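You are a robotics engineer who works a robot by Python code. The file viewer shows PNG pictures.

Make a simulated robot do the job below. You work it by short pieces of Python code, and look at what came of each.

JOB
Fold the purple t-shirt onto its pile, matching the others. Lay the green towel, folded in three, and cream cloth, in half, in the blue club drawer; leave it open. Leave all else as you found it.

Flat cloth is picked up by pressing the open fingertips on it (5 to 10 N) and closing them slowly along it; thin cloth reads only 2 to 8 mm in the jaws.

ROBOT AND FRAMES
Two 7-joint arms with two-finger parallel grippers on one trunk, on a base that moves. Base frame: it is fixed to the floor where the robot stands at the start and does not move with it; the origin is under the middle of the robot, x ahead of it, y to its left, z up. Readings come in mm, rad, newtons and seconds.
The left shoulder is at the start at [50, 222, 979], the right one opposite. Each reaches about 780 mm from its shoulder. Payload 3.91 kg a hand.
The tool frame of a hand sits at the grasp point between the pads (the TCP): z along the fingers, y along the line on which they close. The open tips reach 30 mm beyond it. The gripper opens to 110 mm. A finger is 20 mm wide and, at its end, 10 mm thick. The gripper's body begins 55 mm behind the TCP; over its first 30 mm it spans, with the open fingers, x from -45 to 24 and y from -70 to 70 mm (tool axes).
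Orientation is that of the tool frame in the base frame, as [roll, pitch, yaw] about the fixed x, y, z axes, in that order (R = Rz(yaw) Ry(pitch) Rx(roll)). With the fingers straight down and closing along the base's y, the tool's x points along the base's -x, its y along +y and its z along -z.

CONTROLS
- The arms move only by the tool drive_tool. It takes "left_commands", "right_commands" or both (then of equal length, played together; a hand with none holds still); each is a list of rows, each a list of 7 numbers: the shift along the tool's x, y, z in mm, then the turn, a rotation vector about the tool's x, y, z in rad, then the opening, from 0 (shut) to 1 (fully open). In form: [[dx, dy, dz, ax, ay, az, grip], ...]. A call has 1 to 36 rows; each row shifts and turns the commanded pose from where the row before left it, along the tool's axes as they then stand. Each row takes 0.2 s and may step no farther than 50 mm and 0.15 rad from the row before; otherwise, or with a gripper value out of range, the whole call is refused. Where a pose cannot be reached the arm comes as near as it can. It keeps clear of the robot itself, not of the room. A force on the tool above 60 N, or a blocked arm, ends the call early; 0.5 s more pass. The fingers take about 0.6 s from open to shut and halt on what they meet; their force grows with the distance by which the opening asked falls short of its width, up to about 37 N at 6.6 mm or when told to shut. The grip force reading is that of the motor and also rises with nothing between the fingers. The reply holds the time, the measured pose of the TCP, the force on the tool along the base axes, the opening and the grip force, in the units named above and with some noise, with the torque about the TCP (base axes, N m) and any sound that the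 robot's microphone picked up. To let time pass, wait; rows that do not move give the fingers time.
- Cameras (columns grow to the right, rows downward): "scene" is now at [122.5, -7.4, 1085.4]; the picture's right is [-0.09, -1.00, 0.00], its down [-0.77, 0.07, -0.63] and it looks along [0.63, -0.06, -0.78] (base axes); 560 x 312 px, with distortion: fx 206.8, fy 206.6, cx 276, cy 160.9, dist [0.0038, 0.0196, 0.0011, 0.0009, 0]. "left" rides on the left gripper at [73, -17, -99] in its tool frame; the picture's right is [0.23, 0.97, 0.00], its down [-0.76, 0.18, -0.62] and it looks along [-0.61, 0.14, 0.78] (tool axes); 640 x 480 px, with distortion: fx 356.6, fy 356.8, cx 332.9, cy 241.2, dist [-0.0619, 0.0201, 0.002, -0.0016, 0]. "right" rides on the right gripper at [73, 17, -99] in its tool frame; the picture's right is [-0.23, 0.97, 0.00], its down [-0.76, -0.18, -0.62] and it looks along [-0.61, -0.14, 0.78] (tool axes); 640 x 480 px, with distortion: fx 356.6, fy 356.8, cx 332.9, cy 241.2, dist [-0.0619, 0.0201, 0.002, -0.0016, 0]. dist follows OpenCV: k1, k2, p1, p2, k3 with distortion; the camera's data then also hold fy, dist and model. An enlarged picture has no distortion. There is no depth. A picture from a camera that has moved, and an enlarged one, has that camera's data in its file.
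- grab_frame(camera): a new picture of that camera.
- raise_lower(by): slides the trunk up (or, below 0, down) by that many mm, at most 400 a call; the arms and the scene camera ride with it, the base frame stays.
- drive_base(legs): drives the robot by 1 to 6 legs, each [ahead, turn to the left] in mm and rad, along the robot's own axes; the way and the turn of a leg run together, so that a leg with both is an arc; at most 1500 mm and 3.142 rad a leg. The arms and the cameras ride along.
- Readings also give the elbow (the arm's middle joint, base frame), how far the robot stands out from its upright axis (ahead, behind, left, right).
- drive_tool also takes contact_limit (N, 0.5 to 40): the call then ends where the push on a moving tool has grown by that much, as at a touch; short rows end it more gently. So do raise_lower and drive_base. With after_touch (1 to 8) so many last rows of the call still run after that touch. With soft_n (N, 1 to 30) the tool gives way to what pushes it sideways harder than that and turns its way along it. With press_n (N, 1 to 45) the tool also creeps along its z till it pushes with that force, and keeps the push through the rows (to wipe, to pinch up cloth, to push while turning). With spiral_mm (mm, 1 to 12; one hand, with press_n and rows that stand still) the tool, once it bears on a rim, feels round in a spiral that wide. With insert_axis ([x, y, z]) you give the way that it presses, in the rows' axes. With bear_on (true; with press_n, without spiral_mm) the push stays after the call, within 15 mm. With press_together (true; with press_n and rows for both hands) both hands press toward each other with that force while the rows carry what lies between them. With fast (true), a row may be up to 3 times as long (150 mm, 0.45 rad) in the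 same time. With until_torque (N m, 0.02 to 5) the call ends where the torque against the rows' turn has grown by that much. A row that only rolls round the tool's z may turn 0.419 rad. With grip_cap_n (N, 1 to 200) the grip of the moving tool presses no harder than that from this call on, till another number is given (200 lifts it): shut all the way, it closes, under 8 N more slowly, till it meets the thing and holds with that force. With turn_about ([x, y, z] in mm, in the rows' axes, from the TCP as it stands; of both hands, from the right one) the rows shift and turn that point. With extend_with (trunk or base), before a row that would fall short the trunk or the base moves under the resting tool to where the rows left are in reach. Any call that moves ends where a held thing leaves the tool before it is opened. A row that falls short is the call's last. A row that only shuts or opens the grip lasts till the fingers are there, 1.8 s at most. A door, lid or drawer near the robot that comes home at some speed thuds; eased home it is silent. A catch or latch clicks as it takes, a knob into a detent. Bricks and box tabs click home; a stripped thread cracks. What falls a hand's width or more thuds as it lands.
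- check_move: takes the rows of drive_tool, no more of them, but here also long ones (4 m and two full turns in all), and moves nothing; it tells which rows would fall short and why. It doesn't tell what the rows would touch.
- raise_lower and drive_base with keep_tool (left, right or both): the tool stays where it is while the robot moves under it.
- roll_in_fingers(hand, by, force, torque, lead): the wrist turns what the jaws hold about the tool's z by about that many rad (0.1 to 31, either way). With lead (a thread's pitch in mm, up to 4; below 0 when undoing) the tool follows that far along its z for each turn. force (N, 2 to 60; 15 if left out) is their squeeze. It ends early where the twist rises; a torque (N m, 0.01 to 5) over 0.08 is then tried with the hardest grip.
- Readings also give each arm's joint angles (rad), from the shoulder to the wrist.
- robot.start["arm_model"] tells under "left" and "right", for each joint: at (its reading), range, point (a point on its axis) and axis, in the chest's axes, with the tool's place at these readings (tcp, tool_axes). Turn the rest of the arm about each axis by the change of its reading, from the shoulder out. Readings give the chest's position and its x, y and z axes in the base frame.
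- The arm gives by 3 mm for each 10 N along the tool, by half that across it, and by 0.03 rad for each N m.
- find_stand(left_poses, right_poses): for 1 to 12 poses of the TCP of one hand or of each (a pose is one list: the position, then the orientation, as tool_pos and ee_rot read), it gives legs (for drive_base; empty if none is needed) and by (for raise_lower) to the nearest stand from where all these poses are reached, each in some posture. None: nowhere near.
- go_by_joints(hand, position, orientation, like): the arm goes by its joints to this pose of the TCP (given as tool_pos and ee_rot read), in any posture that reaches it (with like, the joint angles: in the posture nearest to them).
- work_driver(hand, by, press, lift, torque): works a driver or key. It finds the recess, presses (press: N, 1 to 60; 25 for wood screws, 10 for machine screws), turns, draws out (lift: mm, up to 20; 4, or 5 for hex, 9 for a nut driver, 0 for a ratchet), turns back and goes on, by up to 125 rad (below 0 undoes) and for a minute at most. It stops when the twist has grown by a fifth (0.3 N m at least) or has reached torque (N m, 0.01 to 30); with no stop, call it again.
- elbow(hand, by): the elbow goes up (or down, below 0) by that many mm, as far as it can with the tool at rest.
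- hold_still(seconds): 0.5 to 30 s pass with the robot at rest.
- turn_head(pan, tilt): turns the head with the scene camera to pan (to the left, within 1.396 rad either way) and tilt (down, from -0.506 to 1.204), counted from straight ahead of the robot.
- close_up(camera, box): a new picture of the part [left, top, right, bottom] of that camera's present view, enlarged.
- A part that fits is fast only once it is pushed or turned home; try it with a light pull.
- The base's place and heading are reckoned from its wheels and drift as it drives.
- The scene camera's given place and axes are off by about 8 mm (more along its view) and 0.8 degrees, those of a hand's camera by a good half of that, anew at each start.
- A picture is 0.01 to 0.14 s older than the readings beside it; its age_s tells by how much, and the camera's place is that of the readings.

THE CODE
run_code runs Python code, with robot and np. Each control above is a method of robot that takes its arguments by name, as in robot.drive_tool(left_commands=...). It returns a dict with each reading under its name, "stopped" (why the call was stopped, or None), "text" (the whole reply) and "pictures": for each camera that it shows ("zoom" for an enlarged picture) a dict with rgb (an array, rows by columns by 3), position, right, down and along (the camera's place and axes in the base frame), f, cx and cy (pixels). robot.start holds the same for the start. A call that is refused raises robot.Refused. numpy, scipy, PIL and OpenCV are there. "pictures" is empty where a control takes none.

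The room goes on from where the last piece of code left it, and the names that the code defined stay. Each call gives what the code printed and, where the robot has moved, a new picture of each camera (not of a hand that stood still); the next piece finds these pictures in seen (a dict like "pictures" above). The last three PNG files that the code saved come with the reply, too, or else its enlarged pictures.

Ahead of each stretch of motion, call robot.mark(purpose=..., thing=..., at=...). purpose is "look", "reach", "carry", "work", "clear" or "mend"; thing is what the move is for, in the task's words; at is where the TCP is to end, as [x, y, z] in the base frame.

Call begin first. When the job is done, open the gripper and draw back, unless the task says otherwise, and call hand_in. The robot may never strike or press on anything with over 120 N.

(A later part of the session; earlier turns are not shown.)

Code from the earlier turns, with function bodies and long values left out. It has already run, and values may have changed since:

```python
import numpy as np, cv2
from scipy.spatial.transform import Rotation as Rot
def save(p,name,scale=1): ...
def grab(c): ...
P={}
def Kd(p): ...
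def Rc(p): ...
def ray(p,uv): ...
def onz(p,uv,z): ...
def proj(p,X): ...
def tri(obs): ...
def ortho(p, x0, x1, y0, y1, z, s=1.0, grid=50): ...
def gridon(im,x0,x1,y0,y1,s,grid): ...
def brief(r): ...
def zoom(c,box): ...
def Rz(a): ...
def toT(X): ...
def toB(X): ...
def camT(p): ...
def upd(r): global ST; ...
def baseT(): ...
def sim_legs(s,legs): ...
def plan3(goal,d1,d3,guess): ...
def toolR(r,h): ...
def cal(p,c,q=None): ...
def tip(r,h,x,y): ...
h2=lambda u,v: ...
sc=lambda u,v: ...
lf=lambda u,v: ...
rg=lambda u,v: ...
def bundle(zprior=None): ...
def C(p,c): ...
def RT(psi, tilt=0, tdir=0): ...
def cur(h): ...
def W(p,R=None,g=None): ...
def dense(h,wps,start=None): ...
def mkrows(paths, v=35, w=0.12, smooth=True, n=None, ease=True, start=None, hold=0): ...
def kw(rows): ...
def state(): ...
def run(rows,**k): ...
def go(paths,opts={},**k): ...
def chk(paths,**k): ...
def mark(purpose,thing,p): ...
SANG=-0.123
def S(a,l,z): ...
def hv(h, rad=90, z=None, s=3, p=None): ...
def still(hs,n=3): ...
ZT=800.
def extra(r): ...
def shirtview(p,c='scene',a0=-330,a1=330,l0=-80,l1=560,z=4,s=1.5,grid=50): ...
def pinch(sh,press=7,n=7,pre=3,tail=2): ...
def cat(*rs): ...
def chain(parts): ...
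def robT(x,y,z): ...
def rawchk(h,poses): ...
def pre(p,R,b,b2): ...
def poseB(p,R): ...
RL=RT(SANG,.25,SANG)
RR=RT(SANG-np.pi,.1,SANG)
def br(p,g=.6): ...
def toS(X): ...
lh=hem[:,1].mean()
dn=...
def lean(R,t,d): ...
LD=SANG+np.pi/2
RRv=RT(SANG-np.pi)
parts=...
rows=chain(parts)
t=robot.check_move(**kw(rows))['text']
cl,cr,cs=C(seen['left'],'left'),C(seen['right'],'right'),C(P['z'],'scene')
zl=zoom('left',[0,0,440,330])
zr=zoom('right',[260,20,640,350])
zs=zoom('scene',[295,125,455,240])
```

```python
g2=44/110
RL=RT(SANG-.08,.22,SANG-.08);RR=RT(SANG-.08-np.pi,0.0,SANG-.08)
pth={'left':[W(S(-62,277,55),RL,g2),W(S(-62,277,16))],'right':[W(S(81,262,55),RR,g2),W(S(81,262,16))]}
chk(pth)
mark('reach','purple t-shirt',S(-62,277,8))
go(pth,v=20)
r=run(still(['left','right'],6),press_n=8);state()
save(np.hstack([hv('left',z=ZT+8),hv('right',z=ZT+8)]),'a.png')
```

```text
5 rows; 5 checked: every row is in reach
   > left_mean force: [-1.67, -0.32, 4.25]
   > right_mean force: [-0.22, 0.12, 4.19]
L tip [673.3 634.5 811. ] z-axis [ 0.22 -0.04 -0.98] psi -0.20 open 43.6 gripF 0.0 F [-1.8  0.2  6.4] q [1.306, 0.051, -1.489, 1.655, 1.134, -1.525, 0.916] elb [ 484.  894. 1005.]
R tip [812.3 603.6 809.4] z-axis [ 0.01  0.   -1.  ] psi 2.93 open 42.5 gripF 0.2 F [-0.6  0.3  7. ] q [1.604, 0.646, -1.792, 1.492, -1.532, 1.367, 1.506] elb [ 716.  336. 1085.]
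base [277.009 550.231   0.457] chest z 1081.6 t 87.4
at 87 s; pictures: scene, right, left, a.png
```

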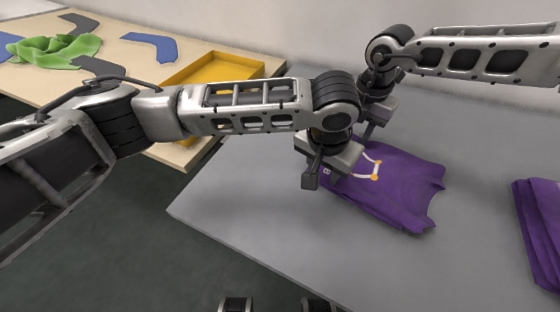

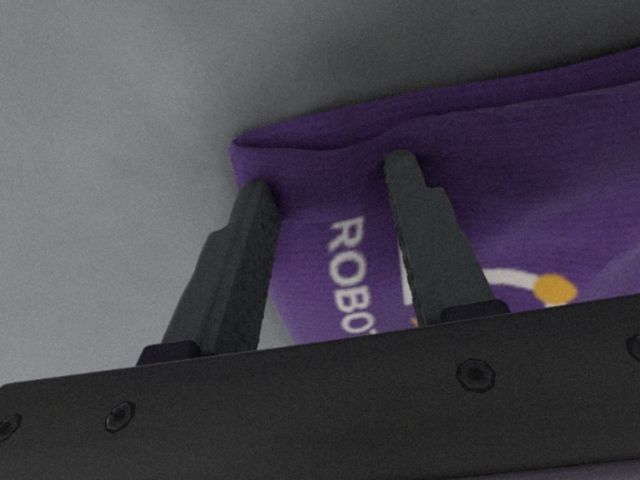

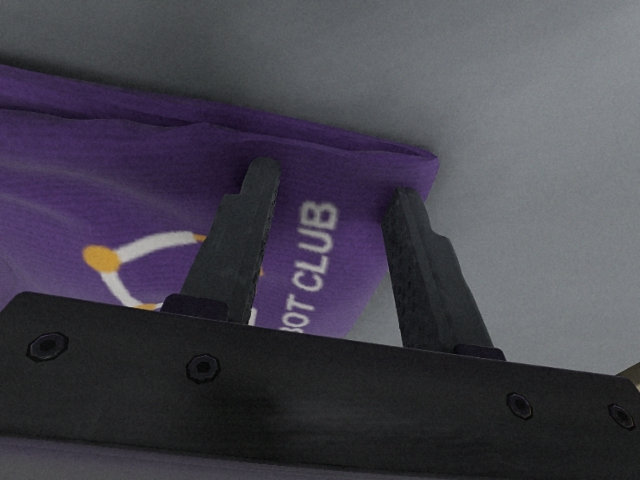

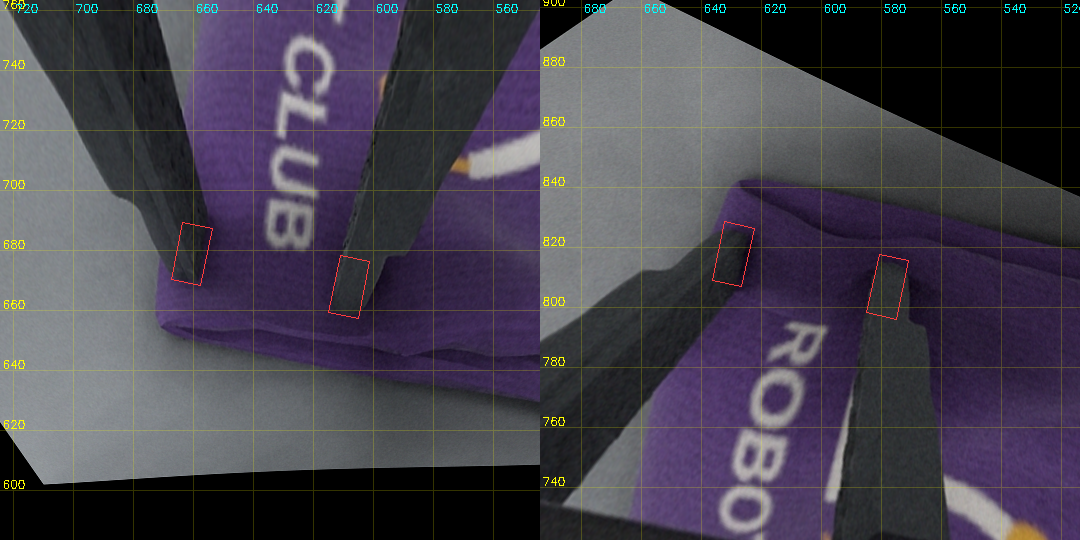

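```python
Ld=np.array([np.cos(LD-.08),np.sin(LD-.08),0])
r=pinch({'left':-Ld*10,'right':-Ld*10},press=8,n=8,pre=2,tail=3);state()
zl=zoom('left',[250,90,470,255]);zr=zoom('right',[190,110,410,275])
save(np.hstack([br(zl),br(zr)]),'a.png')
```

```text
> left_mean force: [-0.28, 1.9, 8.75]
   > right_mean force: [0.0, 3.77, 7.93]
L tip [672.3 626.4 811.3] z-axis [ 0.22 -0.04 -0.98] psi -0.20 open 7.6 gripF 21.0 F [1.4 0.5 6.8] q [1.306, 0.026, -1.491, 1.646, 1.127, -1.534, 0.934] elb [ 488.  887. 1005.]
R tip [811.  595.7 808.5] z-axis [ 0.  0. -1.] psi 2.94 open 6.8 gripF 14.3 F [0.5 3.6 8.3] q [1.602, 0.672, -1.794, 1.517, -1.538, 1.365, 1.501] elb [ 715.  328. 1085.]
base [277.009 550.231   0.457] chest z 1081.5 t 90.4
at 90 s; pictures: scene, right, left, a.png
```

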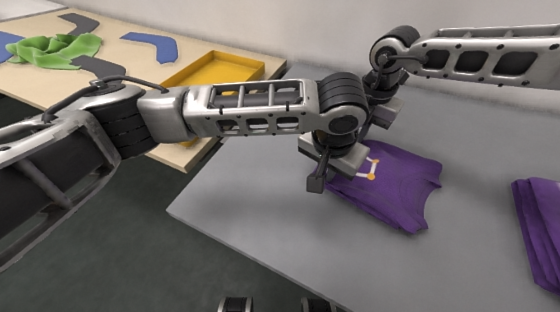

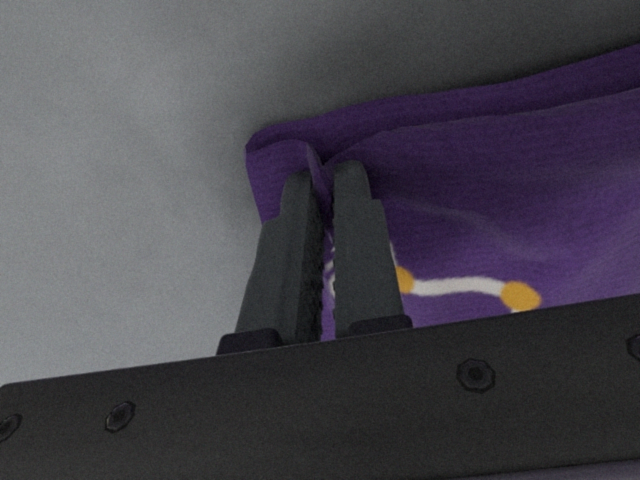

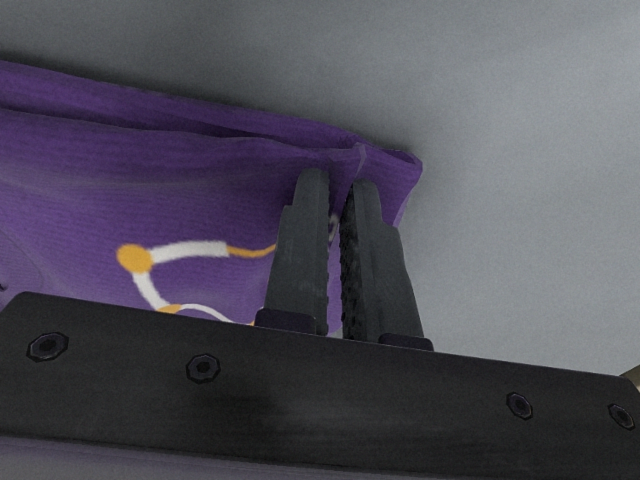

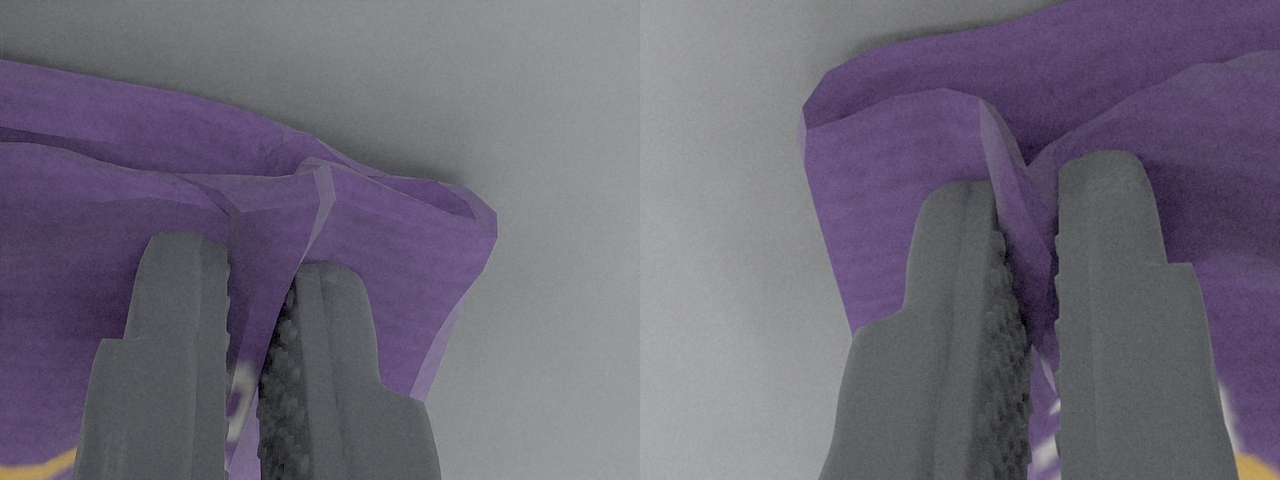

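```python
pl,Rl,_=cur('left');pr,Rr,_=cur('right')
M0=(pl+pr)/2;ph0=np.arctan2(*(pl-pr)[[1,0]])-np.pi/2;HW=np.linalg.norm((pl-pr)[:2])/2;print(M0,ph0,HW)
def pair(M,ph,vt=(.15,.15),ft=0,hw=None,g=None):
    hw=hw or HW;n=np.array([-np.sin(ph),np.cos(ph),0]);M=np.array(M,float)
    return {'left':W(M+hw*n,lean(RT(ph-np.pi/2,vt[0],ph-np.pi/2),ft,ph),g),'right':W(M-hw*n,lean(RT(ph+np.pi/2,vt[1],ph+np.pi/2),ft,ph),g)}
def P2(lst): return {h:[x[h] for x in lst] for h in('left','right')}
fd=np.array([np.cos(ph0),np.sin(ph0),0])
pth=P2([pair(M0+[0,0,25],ph0,(.22,0)),pair(M0-fd*25+[0,0,140],ph0,(.22,0)),pair(M0-fd*50+[0,0,290],ph0,(.22,0.03)),pair([715,600,1140],1.0,(.18,.1)),pair(robT(440,0,1140),0.5)])
chk(pth,v=30,w=.09)
```

```text
[741.69  611.092 809.922] 1.3529581947154576 71.03388270419339
22 rows; 22 checked: every row is in reach
at 90 s; pictures: scene
```

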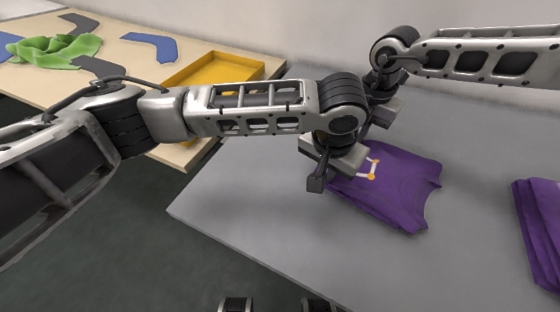

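```python
pth=P2([pair(M0+[0,0,25],ph0,(.22,0)),pair(M0-fd*25+[0,0,140],ph0,(.22,0)),pair(M0-fd*45+[0,0,290],ph0,(.22,0.03)),pair([715,610,1140],1.0,(.18,.1)),pair(robT(440,-70,1150),0.5)])
mark('carry','purple t-shirt',robT(440,0,1150))
r=go(pth,v=30,w=.09);state()
```

```text
L tip [ 669.2  743.6 1145.9] z-axis [ 0.07 -0.13 -0.99] psi -1.07 open 6.8 gripF 19.5 F [-1.2 -0.3  1. ] q [2.098, 0.178, -1.393, 1.145, 2.039, -1.871, -0.401] elb [ 437.  914. 1234.]
R tip [ 737.6  618.6 1144.4] z-axis [-0.08  0.13 -0.99] psi 2.07 open 6.5 gripF 12.3 F [ 0.6  0.5 -2. ] q [2.393, 0.52, -1.915, 1.323, -0.798, 1.74, 2.325] elb [ 646.  337. 1274.]
base [277.009 550.231   0.457] chest z 1082.2 t 95.2
at 95 s; pictures: scene, right, left
```

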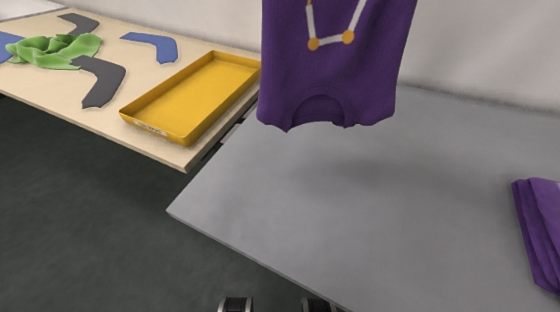

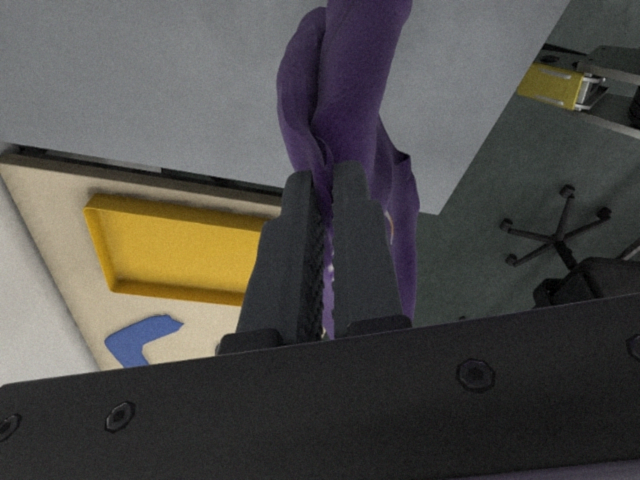

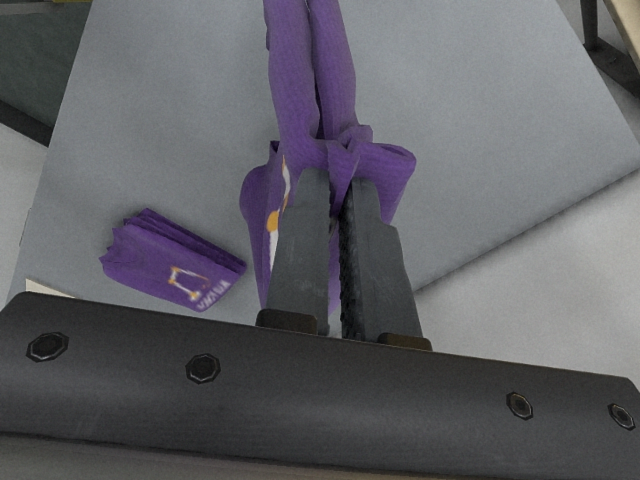

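```python
L,path=plan3(np.array([240,156,0.03]),-160,150,[0.9,-300])
print(L,path[::6])
mark('carry','purple t-shirt',[690,110,1150])
r=upd(robot.drive_base(legs=L));extra(r);state()
P['s10']=grab('scene');save(ortho(C(P['s10'],'scene'),400,1000,-550,600,ZT+2,1.0,50),'a.png')
```

```text
[[-160.0, 0.9773], [-365.2, 0.0], [150.0, -1.4043]] [[269.919 546.527   0.506]
 [231.911 517.485   0.799]
 [203.918 478.699   1.092]
 [188.33  433.477   1.385]
 [174.624 335.13    1.434]
 [159.716 226.589   1.434]
 [144.808 118.048   1.434]
 [142.733  85.587   1.224]
 [166.381 123.492   0.802]
 [203.463 148.412   0.381]]
L tip [ 668.3  180.  1146.1] z-axis [ 0.01 -0.15 -0.99] psi -1.47 open 6.5 gripF 16.3 F [ 1.1 -0.4 -0.2] q [2.096, 0.18, -1.388, 1.147, 2.035, -1.873, -0.401] elb [ 520.  426. 1234.]
R tip [ 682.8   38.  1144.9] z-axis [-0.02  0.15 -0.99] psi 1.67 open 5.0 gripF 37.4 F [ 1.3  0.8 -1.2] q [2.395, 0.518, -1.915, 1.321, -0.798, 1.744, 2.328] elb [ 490. -186. 1274.]
base [231.959 150.329   0.058] chest z 1082.2 t 103.7
at 104 s; pictures: scene, right, left, a.png
```

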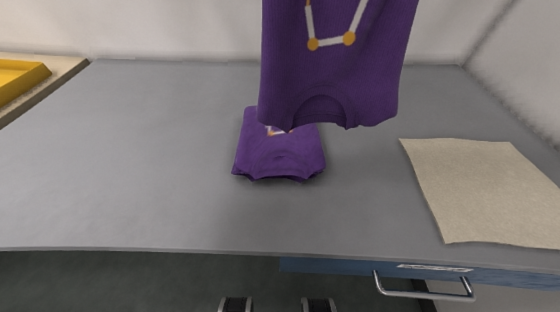

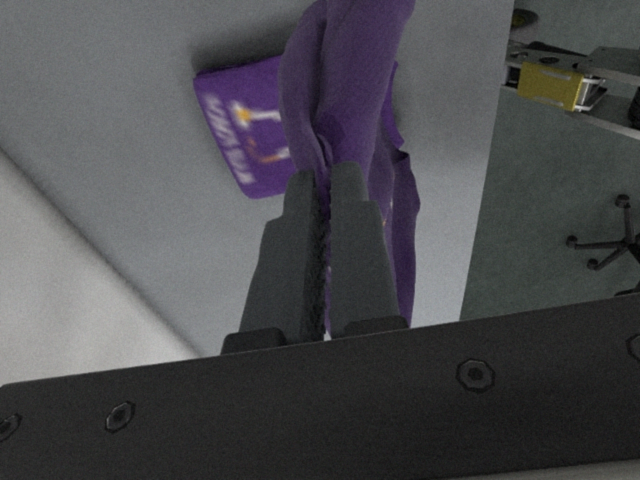

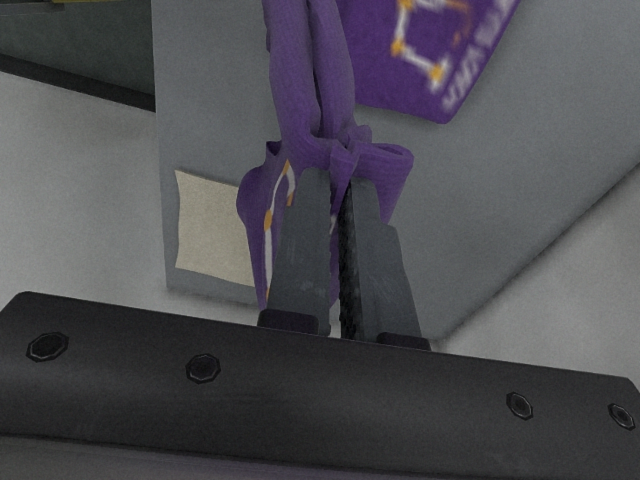

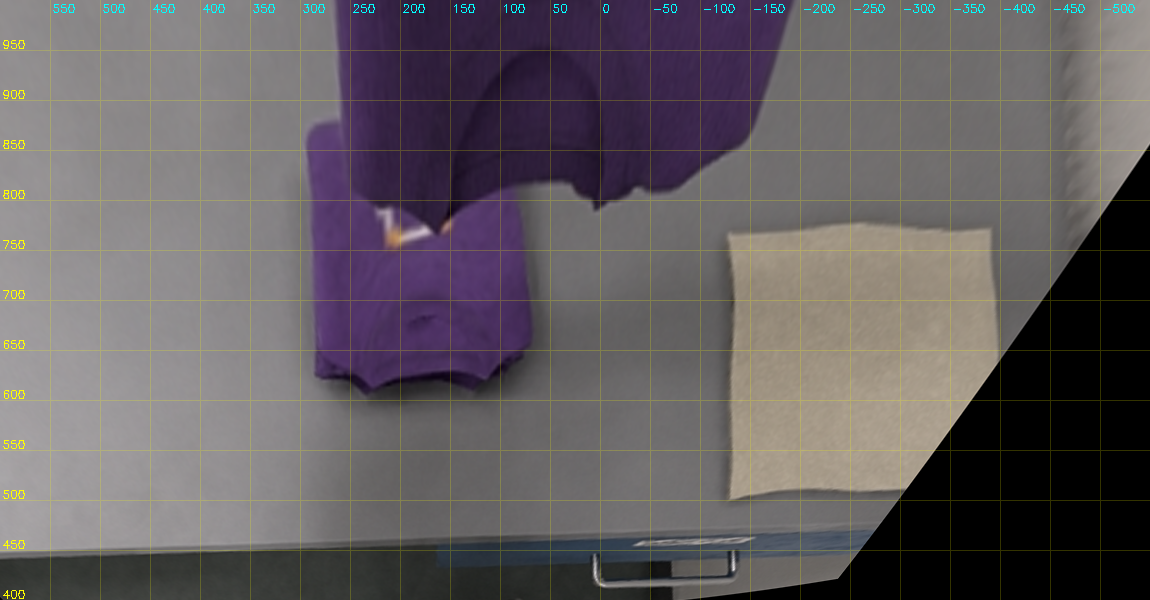

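```python
ims=[ortho(C(P['s10'],'scene'),550,900,40,330,831,1.6,50),ortho(C(seen['left'],'left'),550,900,40,330,831,1.6,50),ortho(C(seen['right'],'right'),550,900,40,330,831,1.6,50)]
save(br(np.hstack(ims),.8),'a.png')
def onplane(p,uv,X0,n):
    v=ray(p,uv);o=p['position'];return o+v*(((np.array(X0)-o)@n)/(v@n))[:,None]
pl,_,_=cur('left');pr,_,_=cur('right');M=(pl+pr)/2;ph=np.arctan2(*(pl-pr)[[1,0]])-np.pi/2;print(M,ph)
fd=np.array([np.cos(ph),np.sin(ph),0])
P['z']=zoom('scene',[230,0,450,190]);save(br(P['z'],.7),'b.png',1.5)
print(P['z']['rgb'].shape)
print(onplane(C(P['s10'],'scene'),[(257,119),(287,132),(347,129),(395,116),(262,0),(417,0)],M-fd*25,fd))
print(tri([(C(seen['left'],'left'),(397,49)),(C(P['s10'],'scene'),(273,132))]),tri([(C(seen['left'],'left'),(436,71)),(C(seen['right'],'right'),(244,115))]))
```

```text
[ 675.542  109.025 1145.49 ] 0.10133272163910334
(312, 560, 3)
[[ 639.505  216.309  950.686]
 [ 644.962  162.64   918.178]
 [ 656.292   51.211  922.651]
 [ 664.079  -25.377  951.144]
 [ 641.269  198.96  1118.446]
 [ 658.821   26.334 1115.047]]
(array([724.643, 178.666, 854.099]), [np.float64(19.343413249143463), np.float64(19.34341324914341)]) (array([791.435, 150.182, 838.567]), [np.float64(2.571596850482474), np.float64(2.5715968504822673)])
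at 104 s; pictures: a.png, b.png
```

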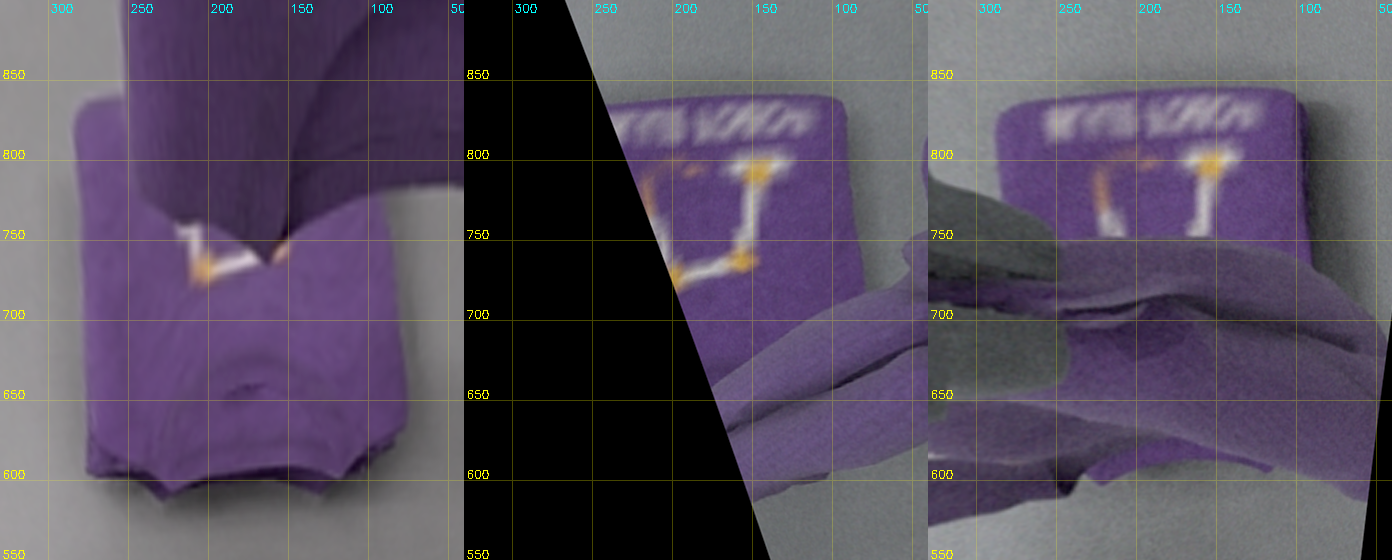

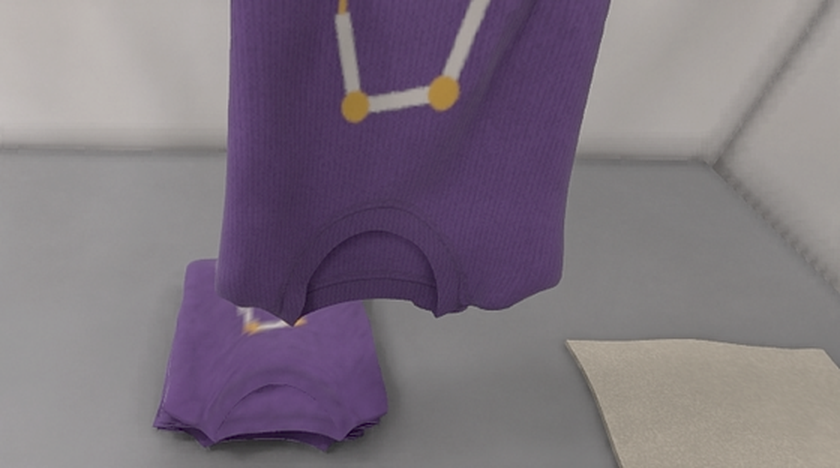

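```python
zl=zoom('left',[140,0,560,315]);zr=zoom('right',[140,0,560,315])
save(np.hstack([br(zl),br(zr)]),'a.png')
P['z']=zoom('scene',[240,40,420,140]);save(br(P['z'],.55),'b.png',2)
print(onplane(C(P['s10'],'scene'),[(313,44),(349,38)],M-fd*25,fd))
print(tri([(C(P['s10'],'scene'),(349,38)),(C(seen['left'],'left'),(268,219))]))
```

```text
[[ 647.693  135.774 1072.432]
 [ 652.235   91.11  1078.74 ]]
(array([ 647.945,   92.18 , 1080.307]), [np.float64(0.018579781831584426), np.float64(0.01857978183157565)])
at 104 s; pictures: a.png, b.png
```

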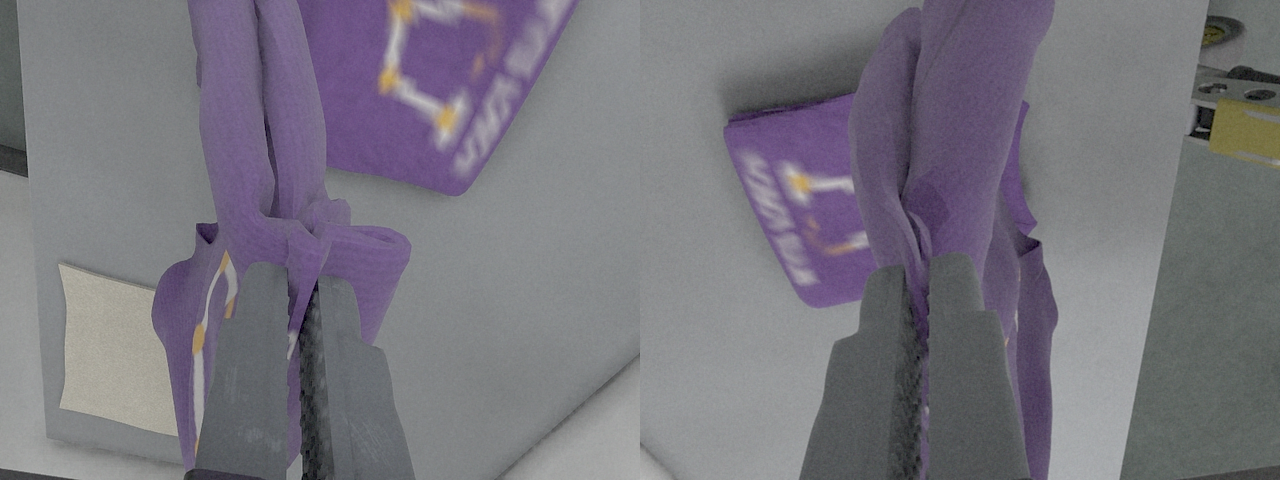

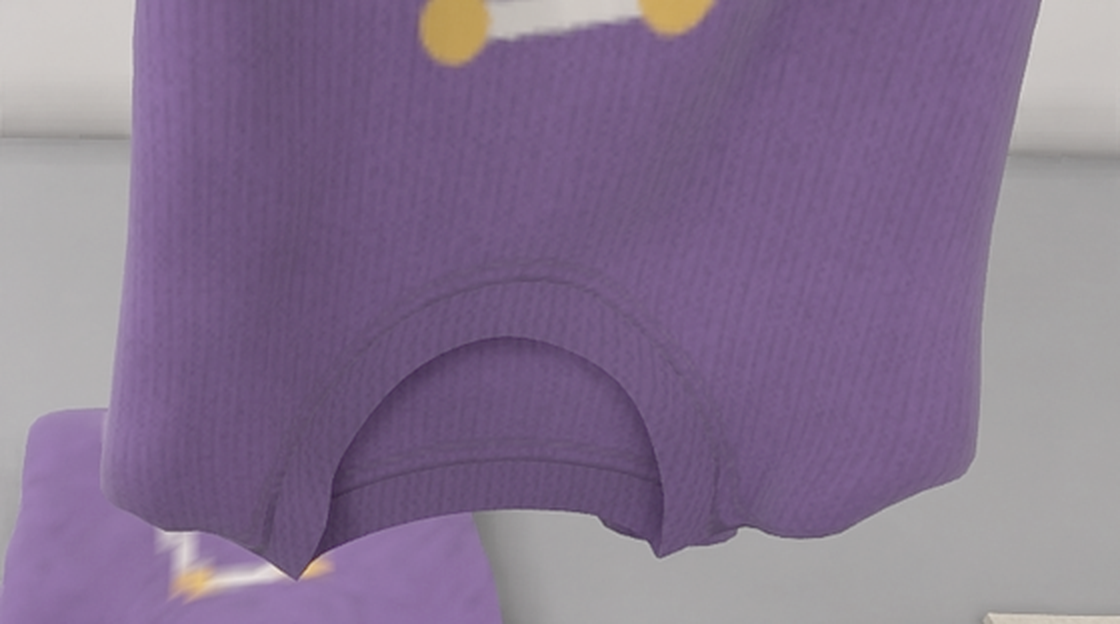

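```python
ph=0.045
def PV(u): return 188+(u-720)*0.02
pth=P2([pair([u,PV(u),z],ph,(.15,.12)) for u,z in[(590,1115),(560,1055),(600,1036),(660,998),(730,938),(790,882),(816,858)]])
chk(pth,v=22)
mark('carry','purple t-shirt',[816,190,858])
r=go({h:pth[h][:5] for h in pth},v=22);state()
P['z']=zoom('scene',[170,60,390,200]);save(br(P['z'],.7),'a.png',2)
```

```text
26 rows; 26 checked: every row is in reach
L tip [727.3 258.9 937.8] z-axis [ 0.01 -0.15 -0.99] psi -1.52 open 6.5 gripF 17.6 F [ 0.4 -0.3  1.6] q [1.742, 0.452, -1.585, 1.417, 1.799, -1.531, -0.614] elb [ 533.  505. 1129.]
R tip [733.3 117.2 937.8] z-axis [-0.01  0.12 -0.99] psi 1.62 open 5.0 gripF 36.9 F [-0.4  0.3  0.4] q [2.051, 0.339, -2.056, 1.408, -0.986, 1.269, 2.471] elb [ 559. -133. 1206.]
base [232.057 150.308   0.058] chest z 1081.8 t 108.8
at 109 s; pictures: scene, right, left, a.png
```

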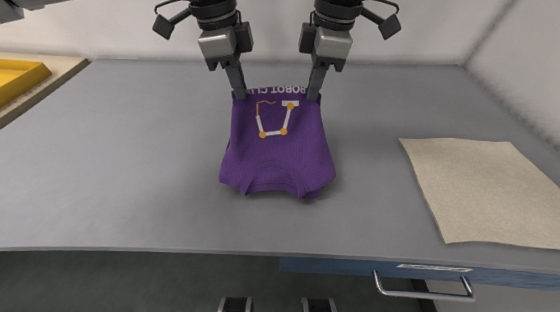

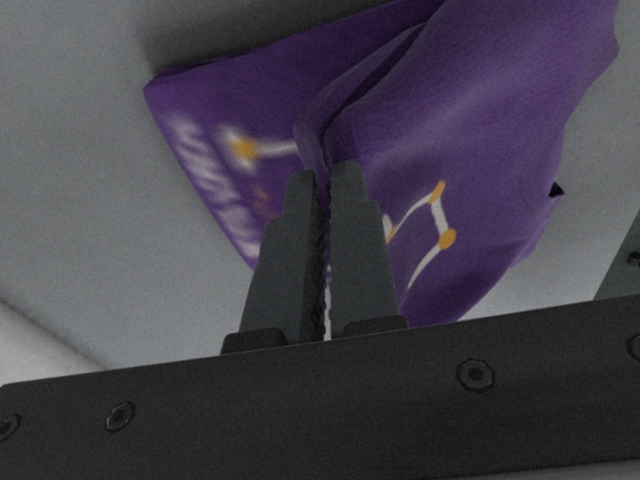

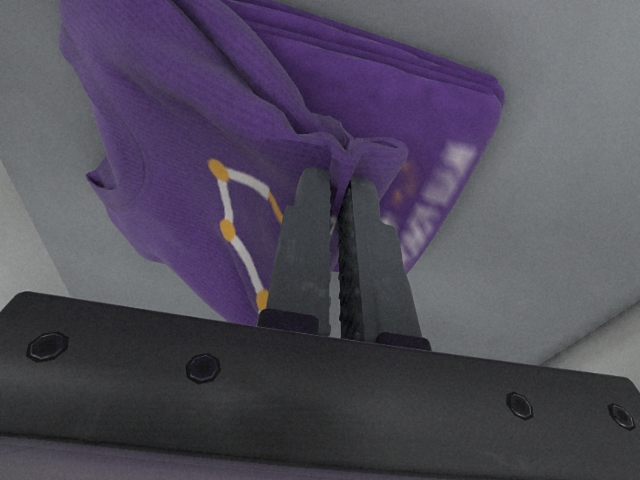

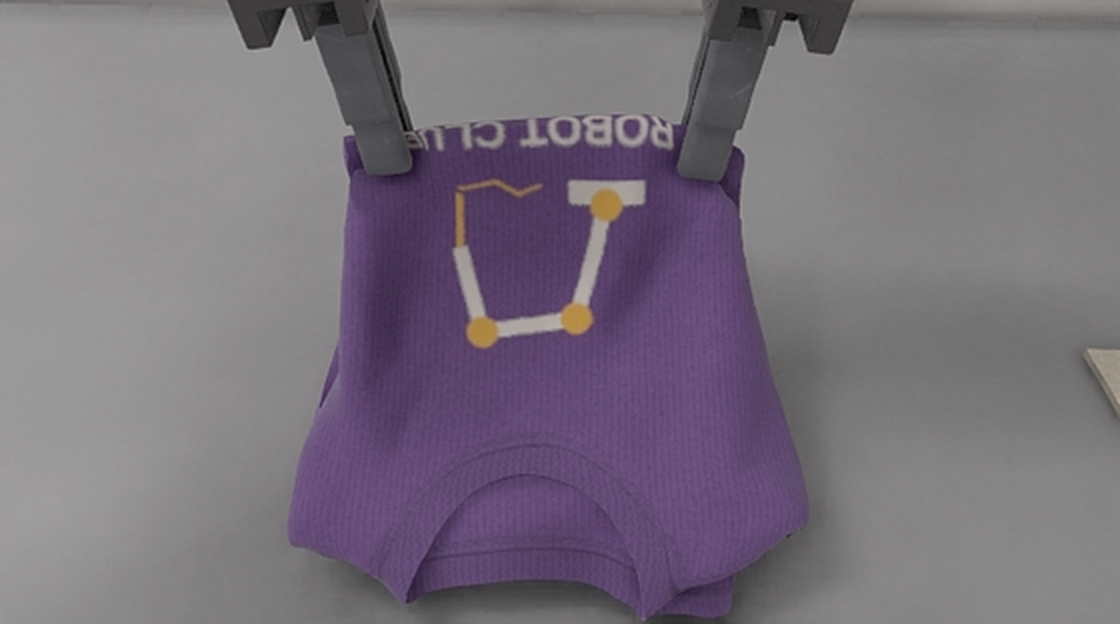

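```python
r=go({h:pth[h][5:] for h in pth},v=18);state()
P['z']=zoom('scene',[170,70,390,210]);save(br(P['z'],.7),'a.png',2)
pL,pR=grab('left'),grab('right')
ims=[ortho(C(P['z'],'scene'),530,900,30,330,845,1.5,50),ortho(C(pL,'left'),530,900,30,330,840,1.5,50),ortho(C(pR,'right'),530,900,30,330,840,1.5,50)]
save(br(np.hstack(ims),.8),'b.png')
```

```text
L tip [811.3 260.6 860.9] z-axis [ 0.   -0.15 -0.99] psi -1.53 open 6.8 gripF 17.9 F [-1.2  0.2  3.9] q [1.576, 0.208, -1.602, 0.855, 1.721, -1.466, -0.955] elb [ 560.  436. 1083.]
R tip [818.5 118.9 859.3] z-axis [ 0.    0.11 -0.99] psi 1.61 open 5.0 gripF 36.7 F [-0.8  0.7  1.1] q [1.77, 0.141, -2.072, 0.874, -1.014, 1.279, 2.201] elb [ 589.  -74. 1131.]
base [232.057 150.308   0.058] chest z 1081.8 t 111.2
at 111 s; pictures: scene, right, left, a.png, b.png
```

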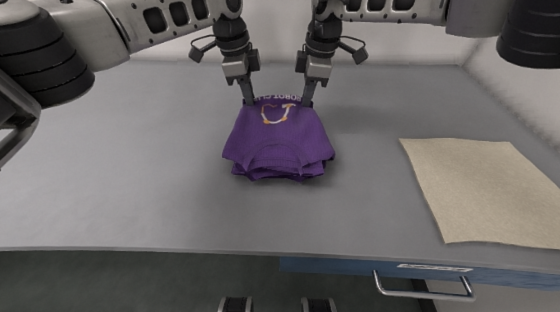

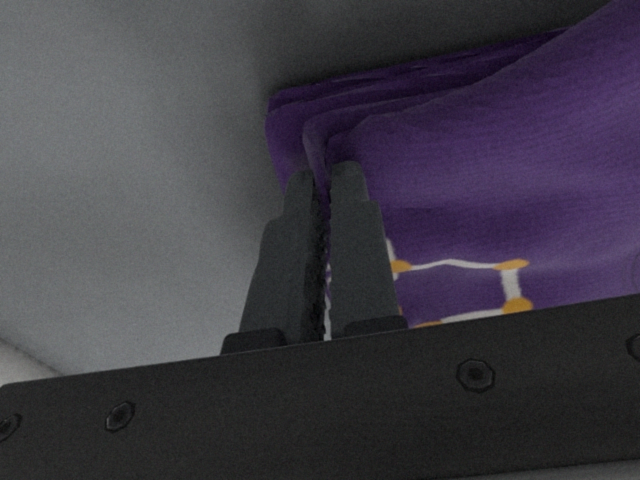

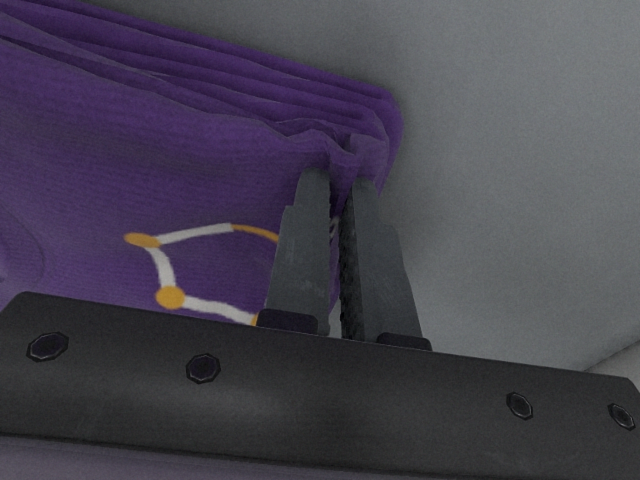

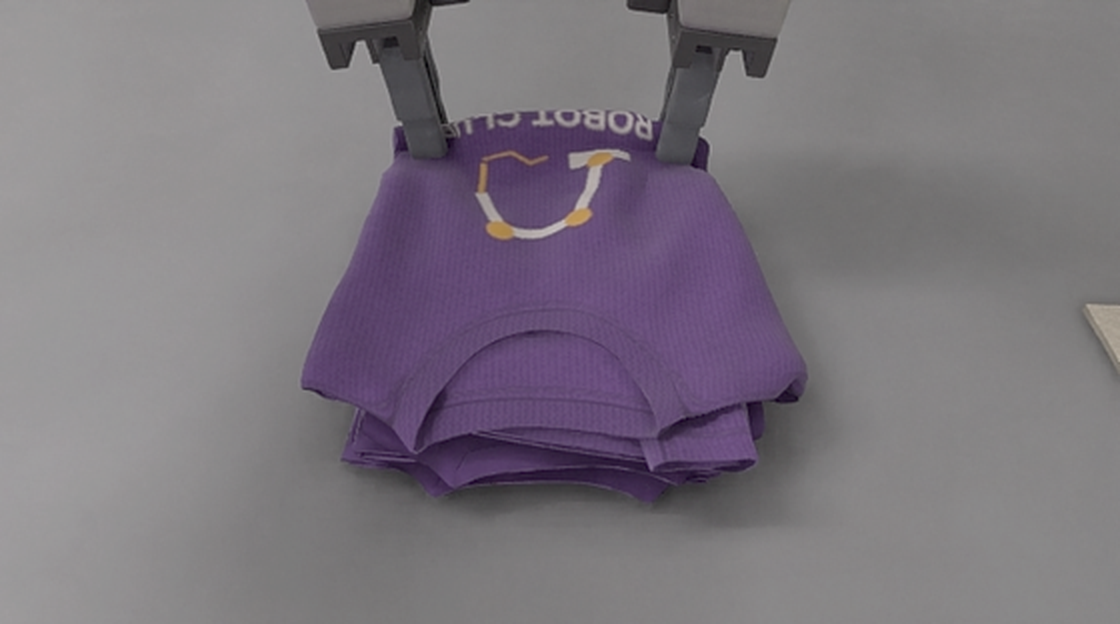

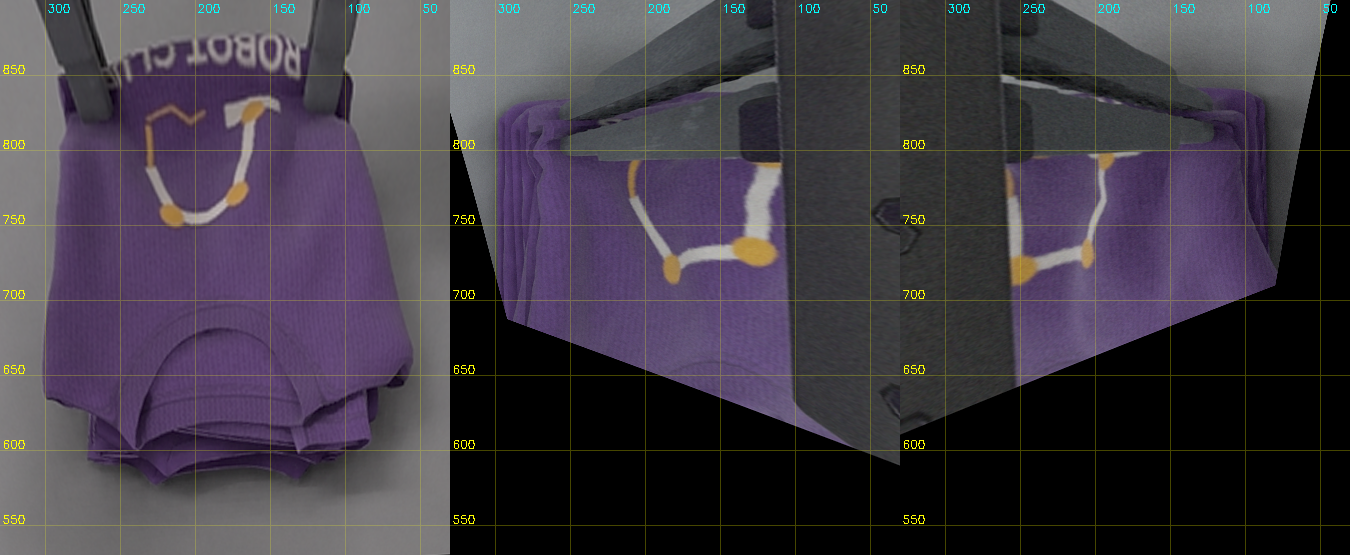

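```python
mark('clear','purple t-shirt',[760,190,960])
rows=chain([(P2([pair([823,190,862],ph,(.15,.12),g=.22)]),dict(n=3)),(P2([pair([826,190,885],ph,(.15,.12),g=.25),pair([800,188,935],ph,(.15,.12),hw=100,g=.25),pair([720,184,950],ph,(.15,.15),hw=150,g=.25)]),dict(v=25))])
r=run(rows);state()
P['z']=zoom('scene',[170,70,390,210]);save(br(P['z'],.7),'a.png',2)
pL,pR=grab('left'),grab('right')
ims=[ortho(C(P['z'],'scene'),530,900,30,330,860,1.5,50),ortho(C(pL,'left'),530,900,30,330,855,1.5,50),ortho(C(pR,'right'),530,900,30,330,855,1.5,50)]
save(br(np.hstack(ims),.8),'b.png')
```

```text
L tip [713.4 333.6 947.3] z-axis [ 0.01 -0.14 -0.99] psi -1.53 open 27.7 gripF 0.0 F [ 0.1  0.2 -0.9] q [1.745, 0.661, -1.557, 1.527, 1.796, -1.587, -0.709] elb [ 500.  559. 1126.]
R tip [727.9  32.3 949.1] z-axis [-0.01  0.16 -0.99] psi 1.62 open 28.1 gripF 0.0 F [ 1.7  0.6 -0.5] q [2.114, 0.597, -2.096, 1.548, -1.004, 1.29, 2.349] elb [ 529. -206. 1206.]
base [232.057 150.308   0.058] chest z 1082.3 t 114.2
at 114 s; pictures: scene, right, left, a.png, b.png
```

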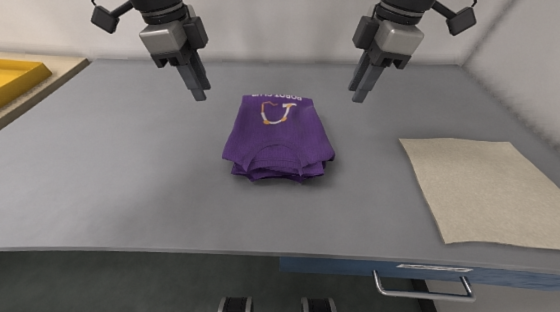

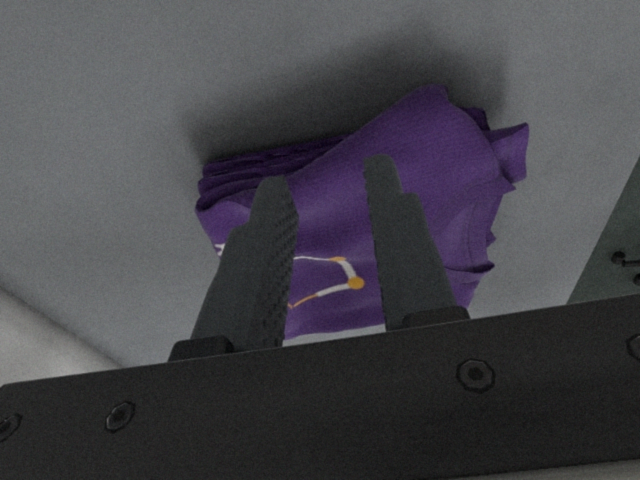

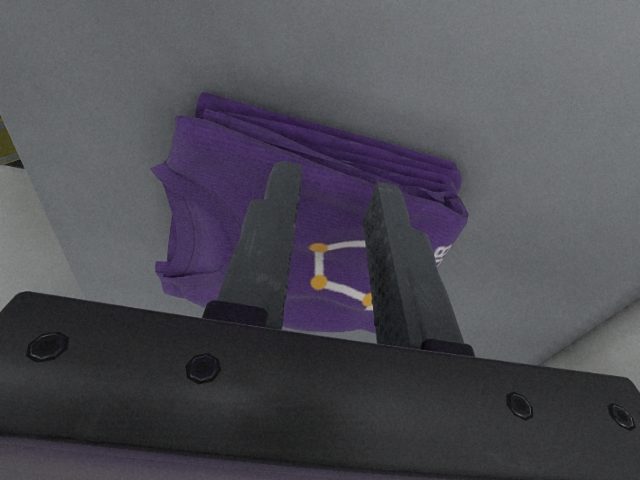

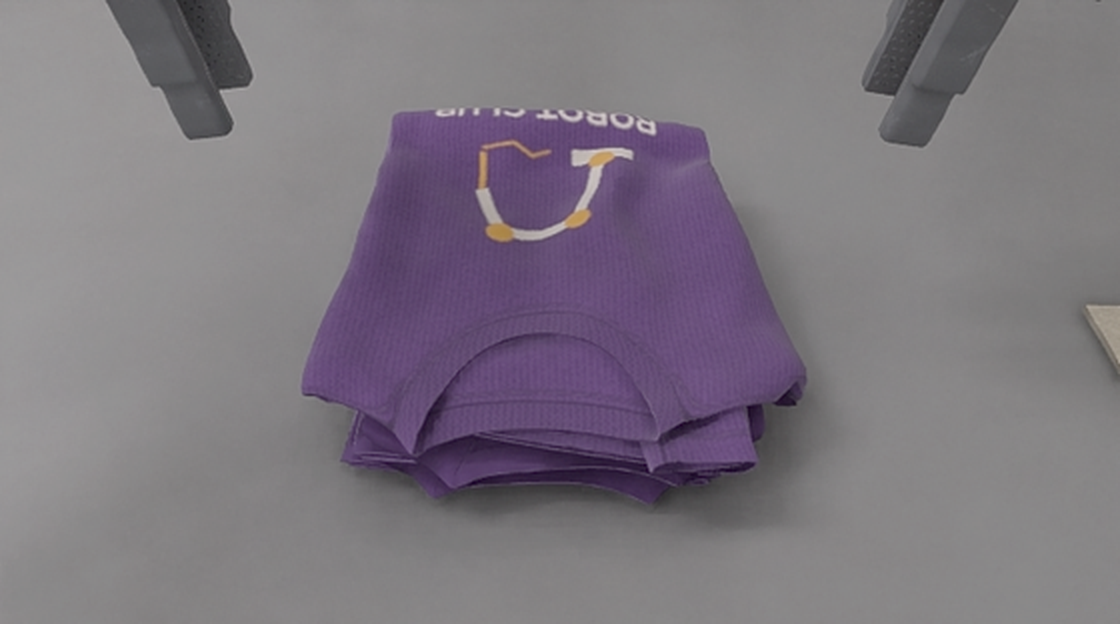

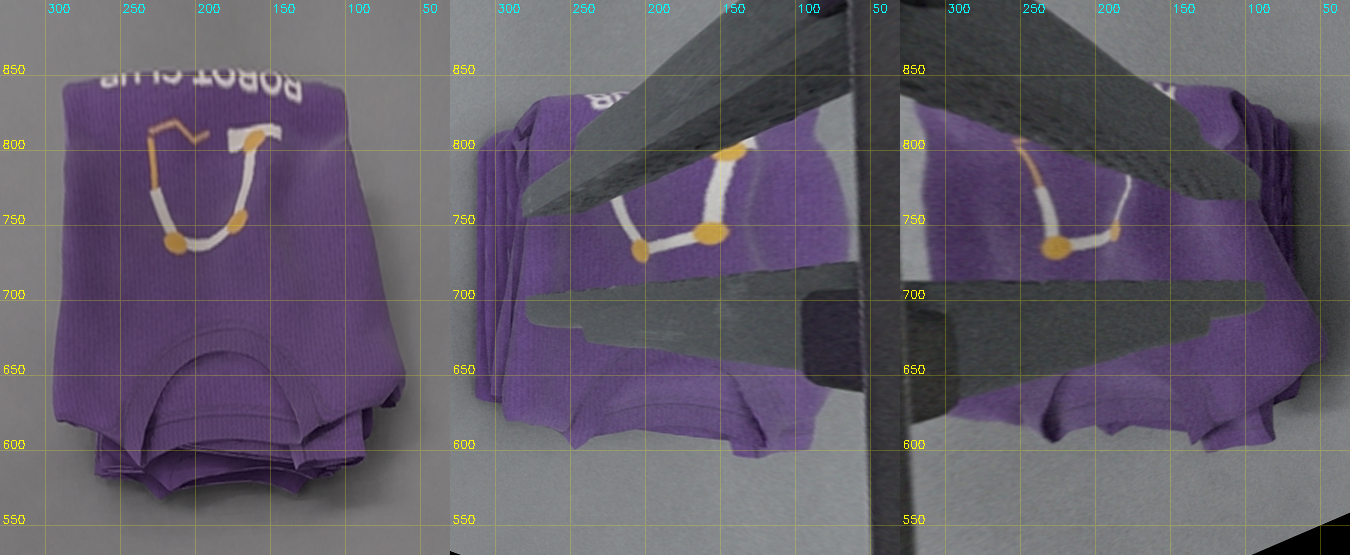

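```python
cl,cr,cs=C(seen['left'],'left'),C(seen['right'],'right'),C(P['z'],'scene')
print('Lsh',tri([(cl,(177,116)),(cs,h2(304,393))]))
print('Rsh',tri([(cr,(447,88)),(cs,h2(806,380))]),tri([(cr,(448,101)),(cs,h2(797,404))]))
print('hemR',tri([(cr,(527,123)),(cs,h2(755,464))]))
print('collarL',tri([(cl,(151,168)),(cs,h2(417,455))]))
print('logo',tri([(cl,(318,247)),(cr,(356,283)),(cs,h2(500,232))]),tri([(cl,(319,282)),(cr,(339,259)),(cs,h2(579,217))]))
print('pileL',tri([(cl,(202,92)),(cs,h2(341,460))]))
zl=zoom('left',[120,60,400,270]);zr=zoom('right',[300,50,580,260])
save(np.hstack([br(zl,.5),br(zr,.5)]),'a.png')
zs=zoom('scene',[215,135,345,195]);save(br(zs,.6),'b.png',2)
```

```text
Lsh (array([621.972, 293.538, 856.928]), [np.float64(0.9419737063695676), np.float64(0.9419737063696805)])
Rsh (array([656.579,  54.95 , 845.272]), [np.float64(1.1531996541139098), np.float64(1.1531996541138556)]) (array([650.931,  62.497, 838.427]), [np.float64(4.097927438932459), np.float64(4.097927438932548)])
hemR (array([603.105,  85.012, 848.573]), [np.float64(0.05479800889693838), np.float64(0.054798008896950474)])
collarL (array([598.208, 238.293, 845.719]), [np.float64(1.2252648538879554), np.float64(1.225264853888076)])
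logo (array([732.461, 212.691, 864.416]), [np.float64(1.6763791530810044), np.float64(1.3369719004450045), np.float64(0.5959805947649985)]) (array([742.751, 171.816, 867.837]), [np.float64(1.2183407779629722), np.float64(0.3788402805096643), np.float64(1.1360844103552943)])
pileL (array([622.088, 285.201, 804.104]), [np.float64(0.8219936199047031), np.float64(0.8219936199047339)])
at 114 s; pictures: a.png, b.png
```

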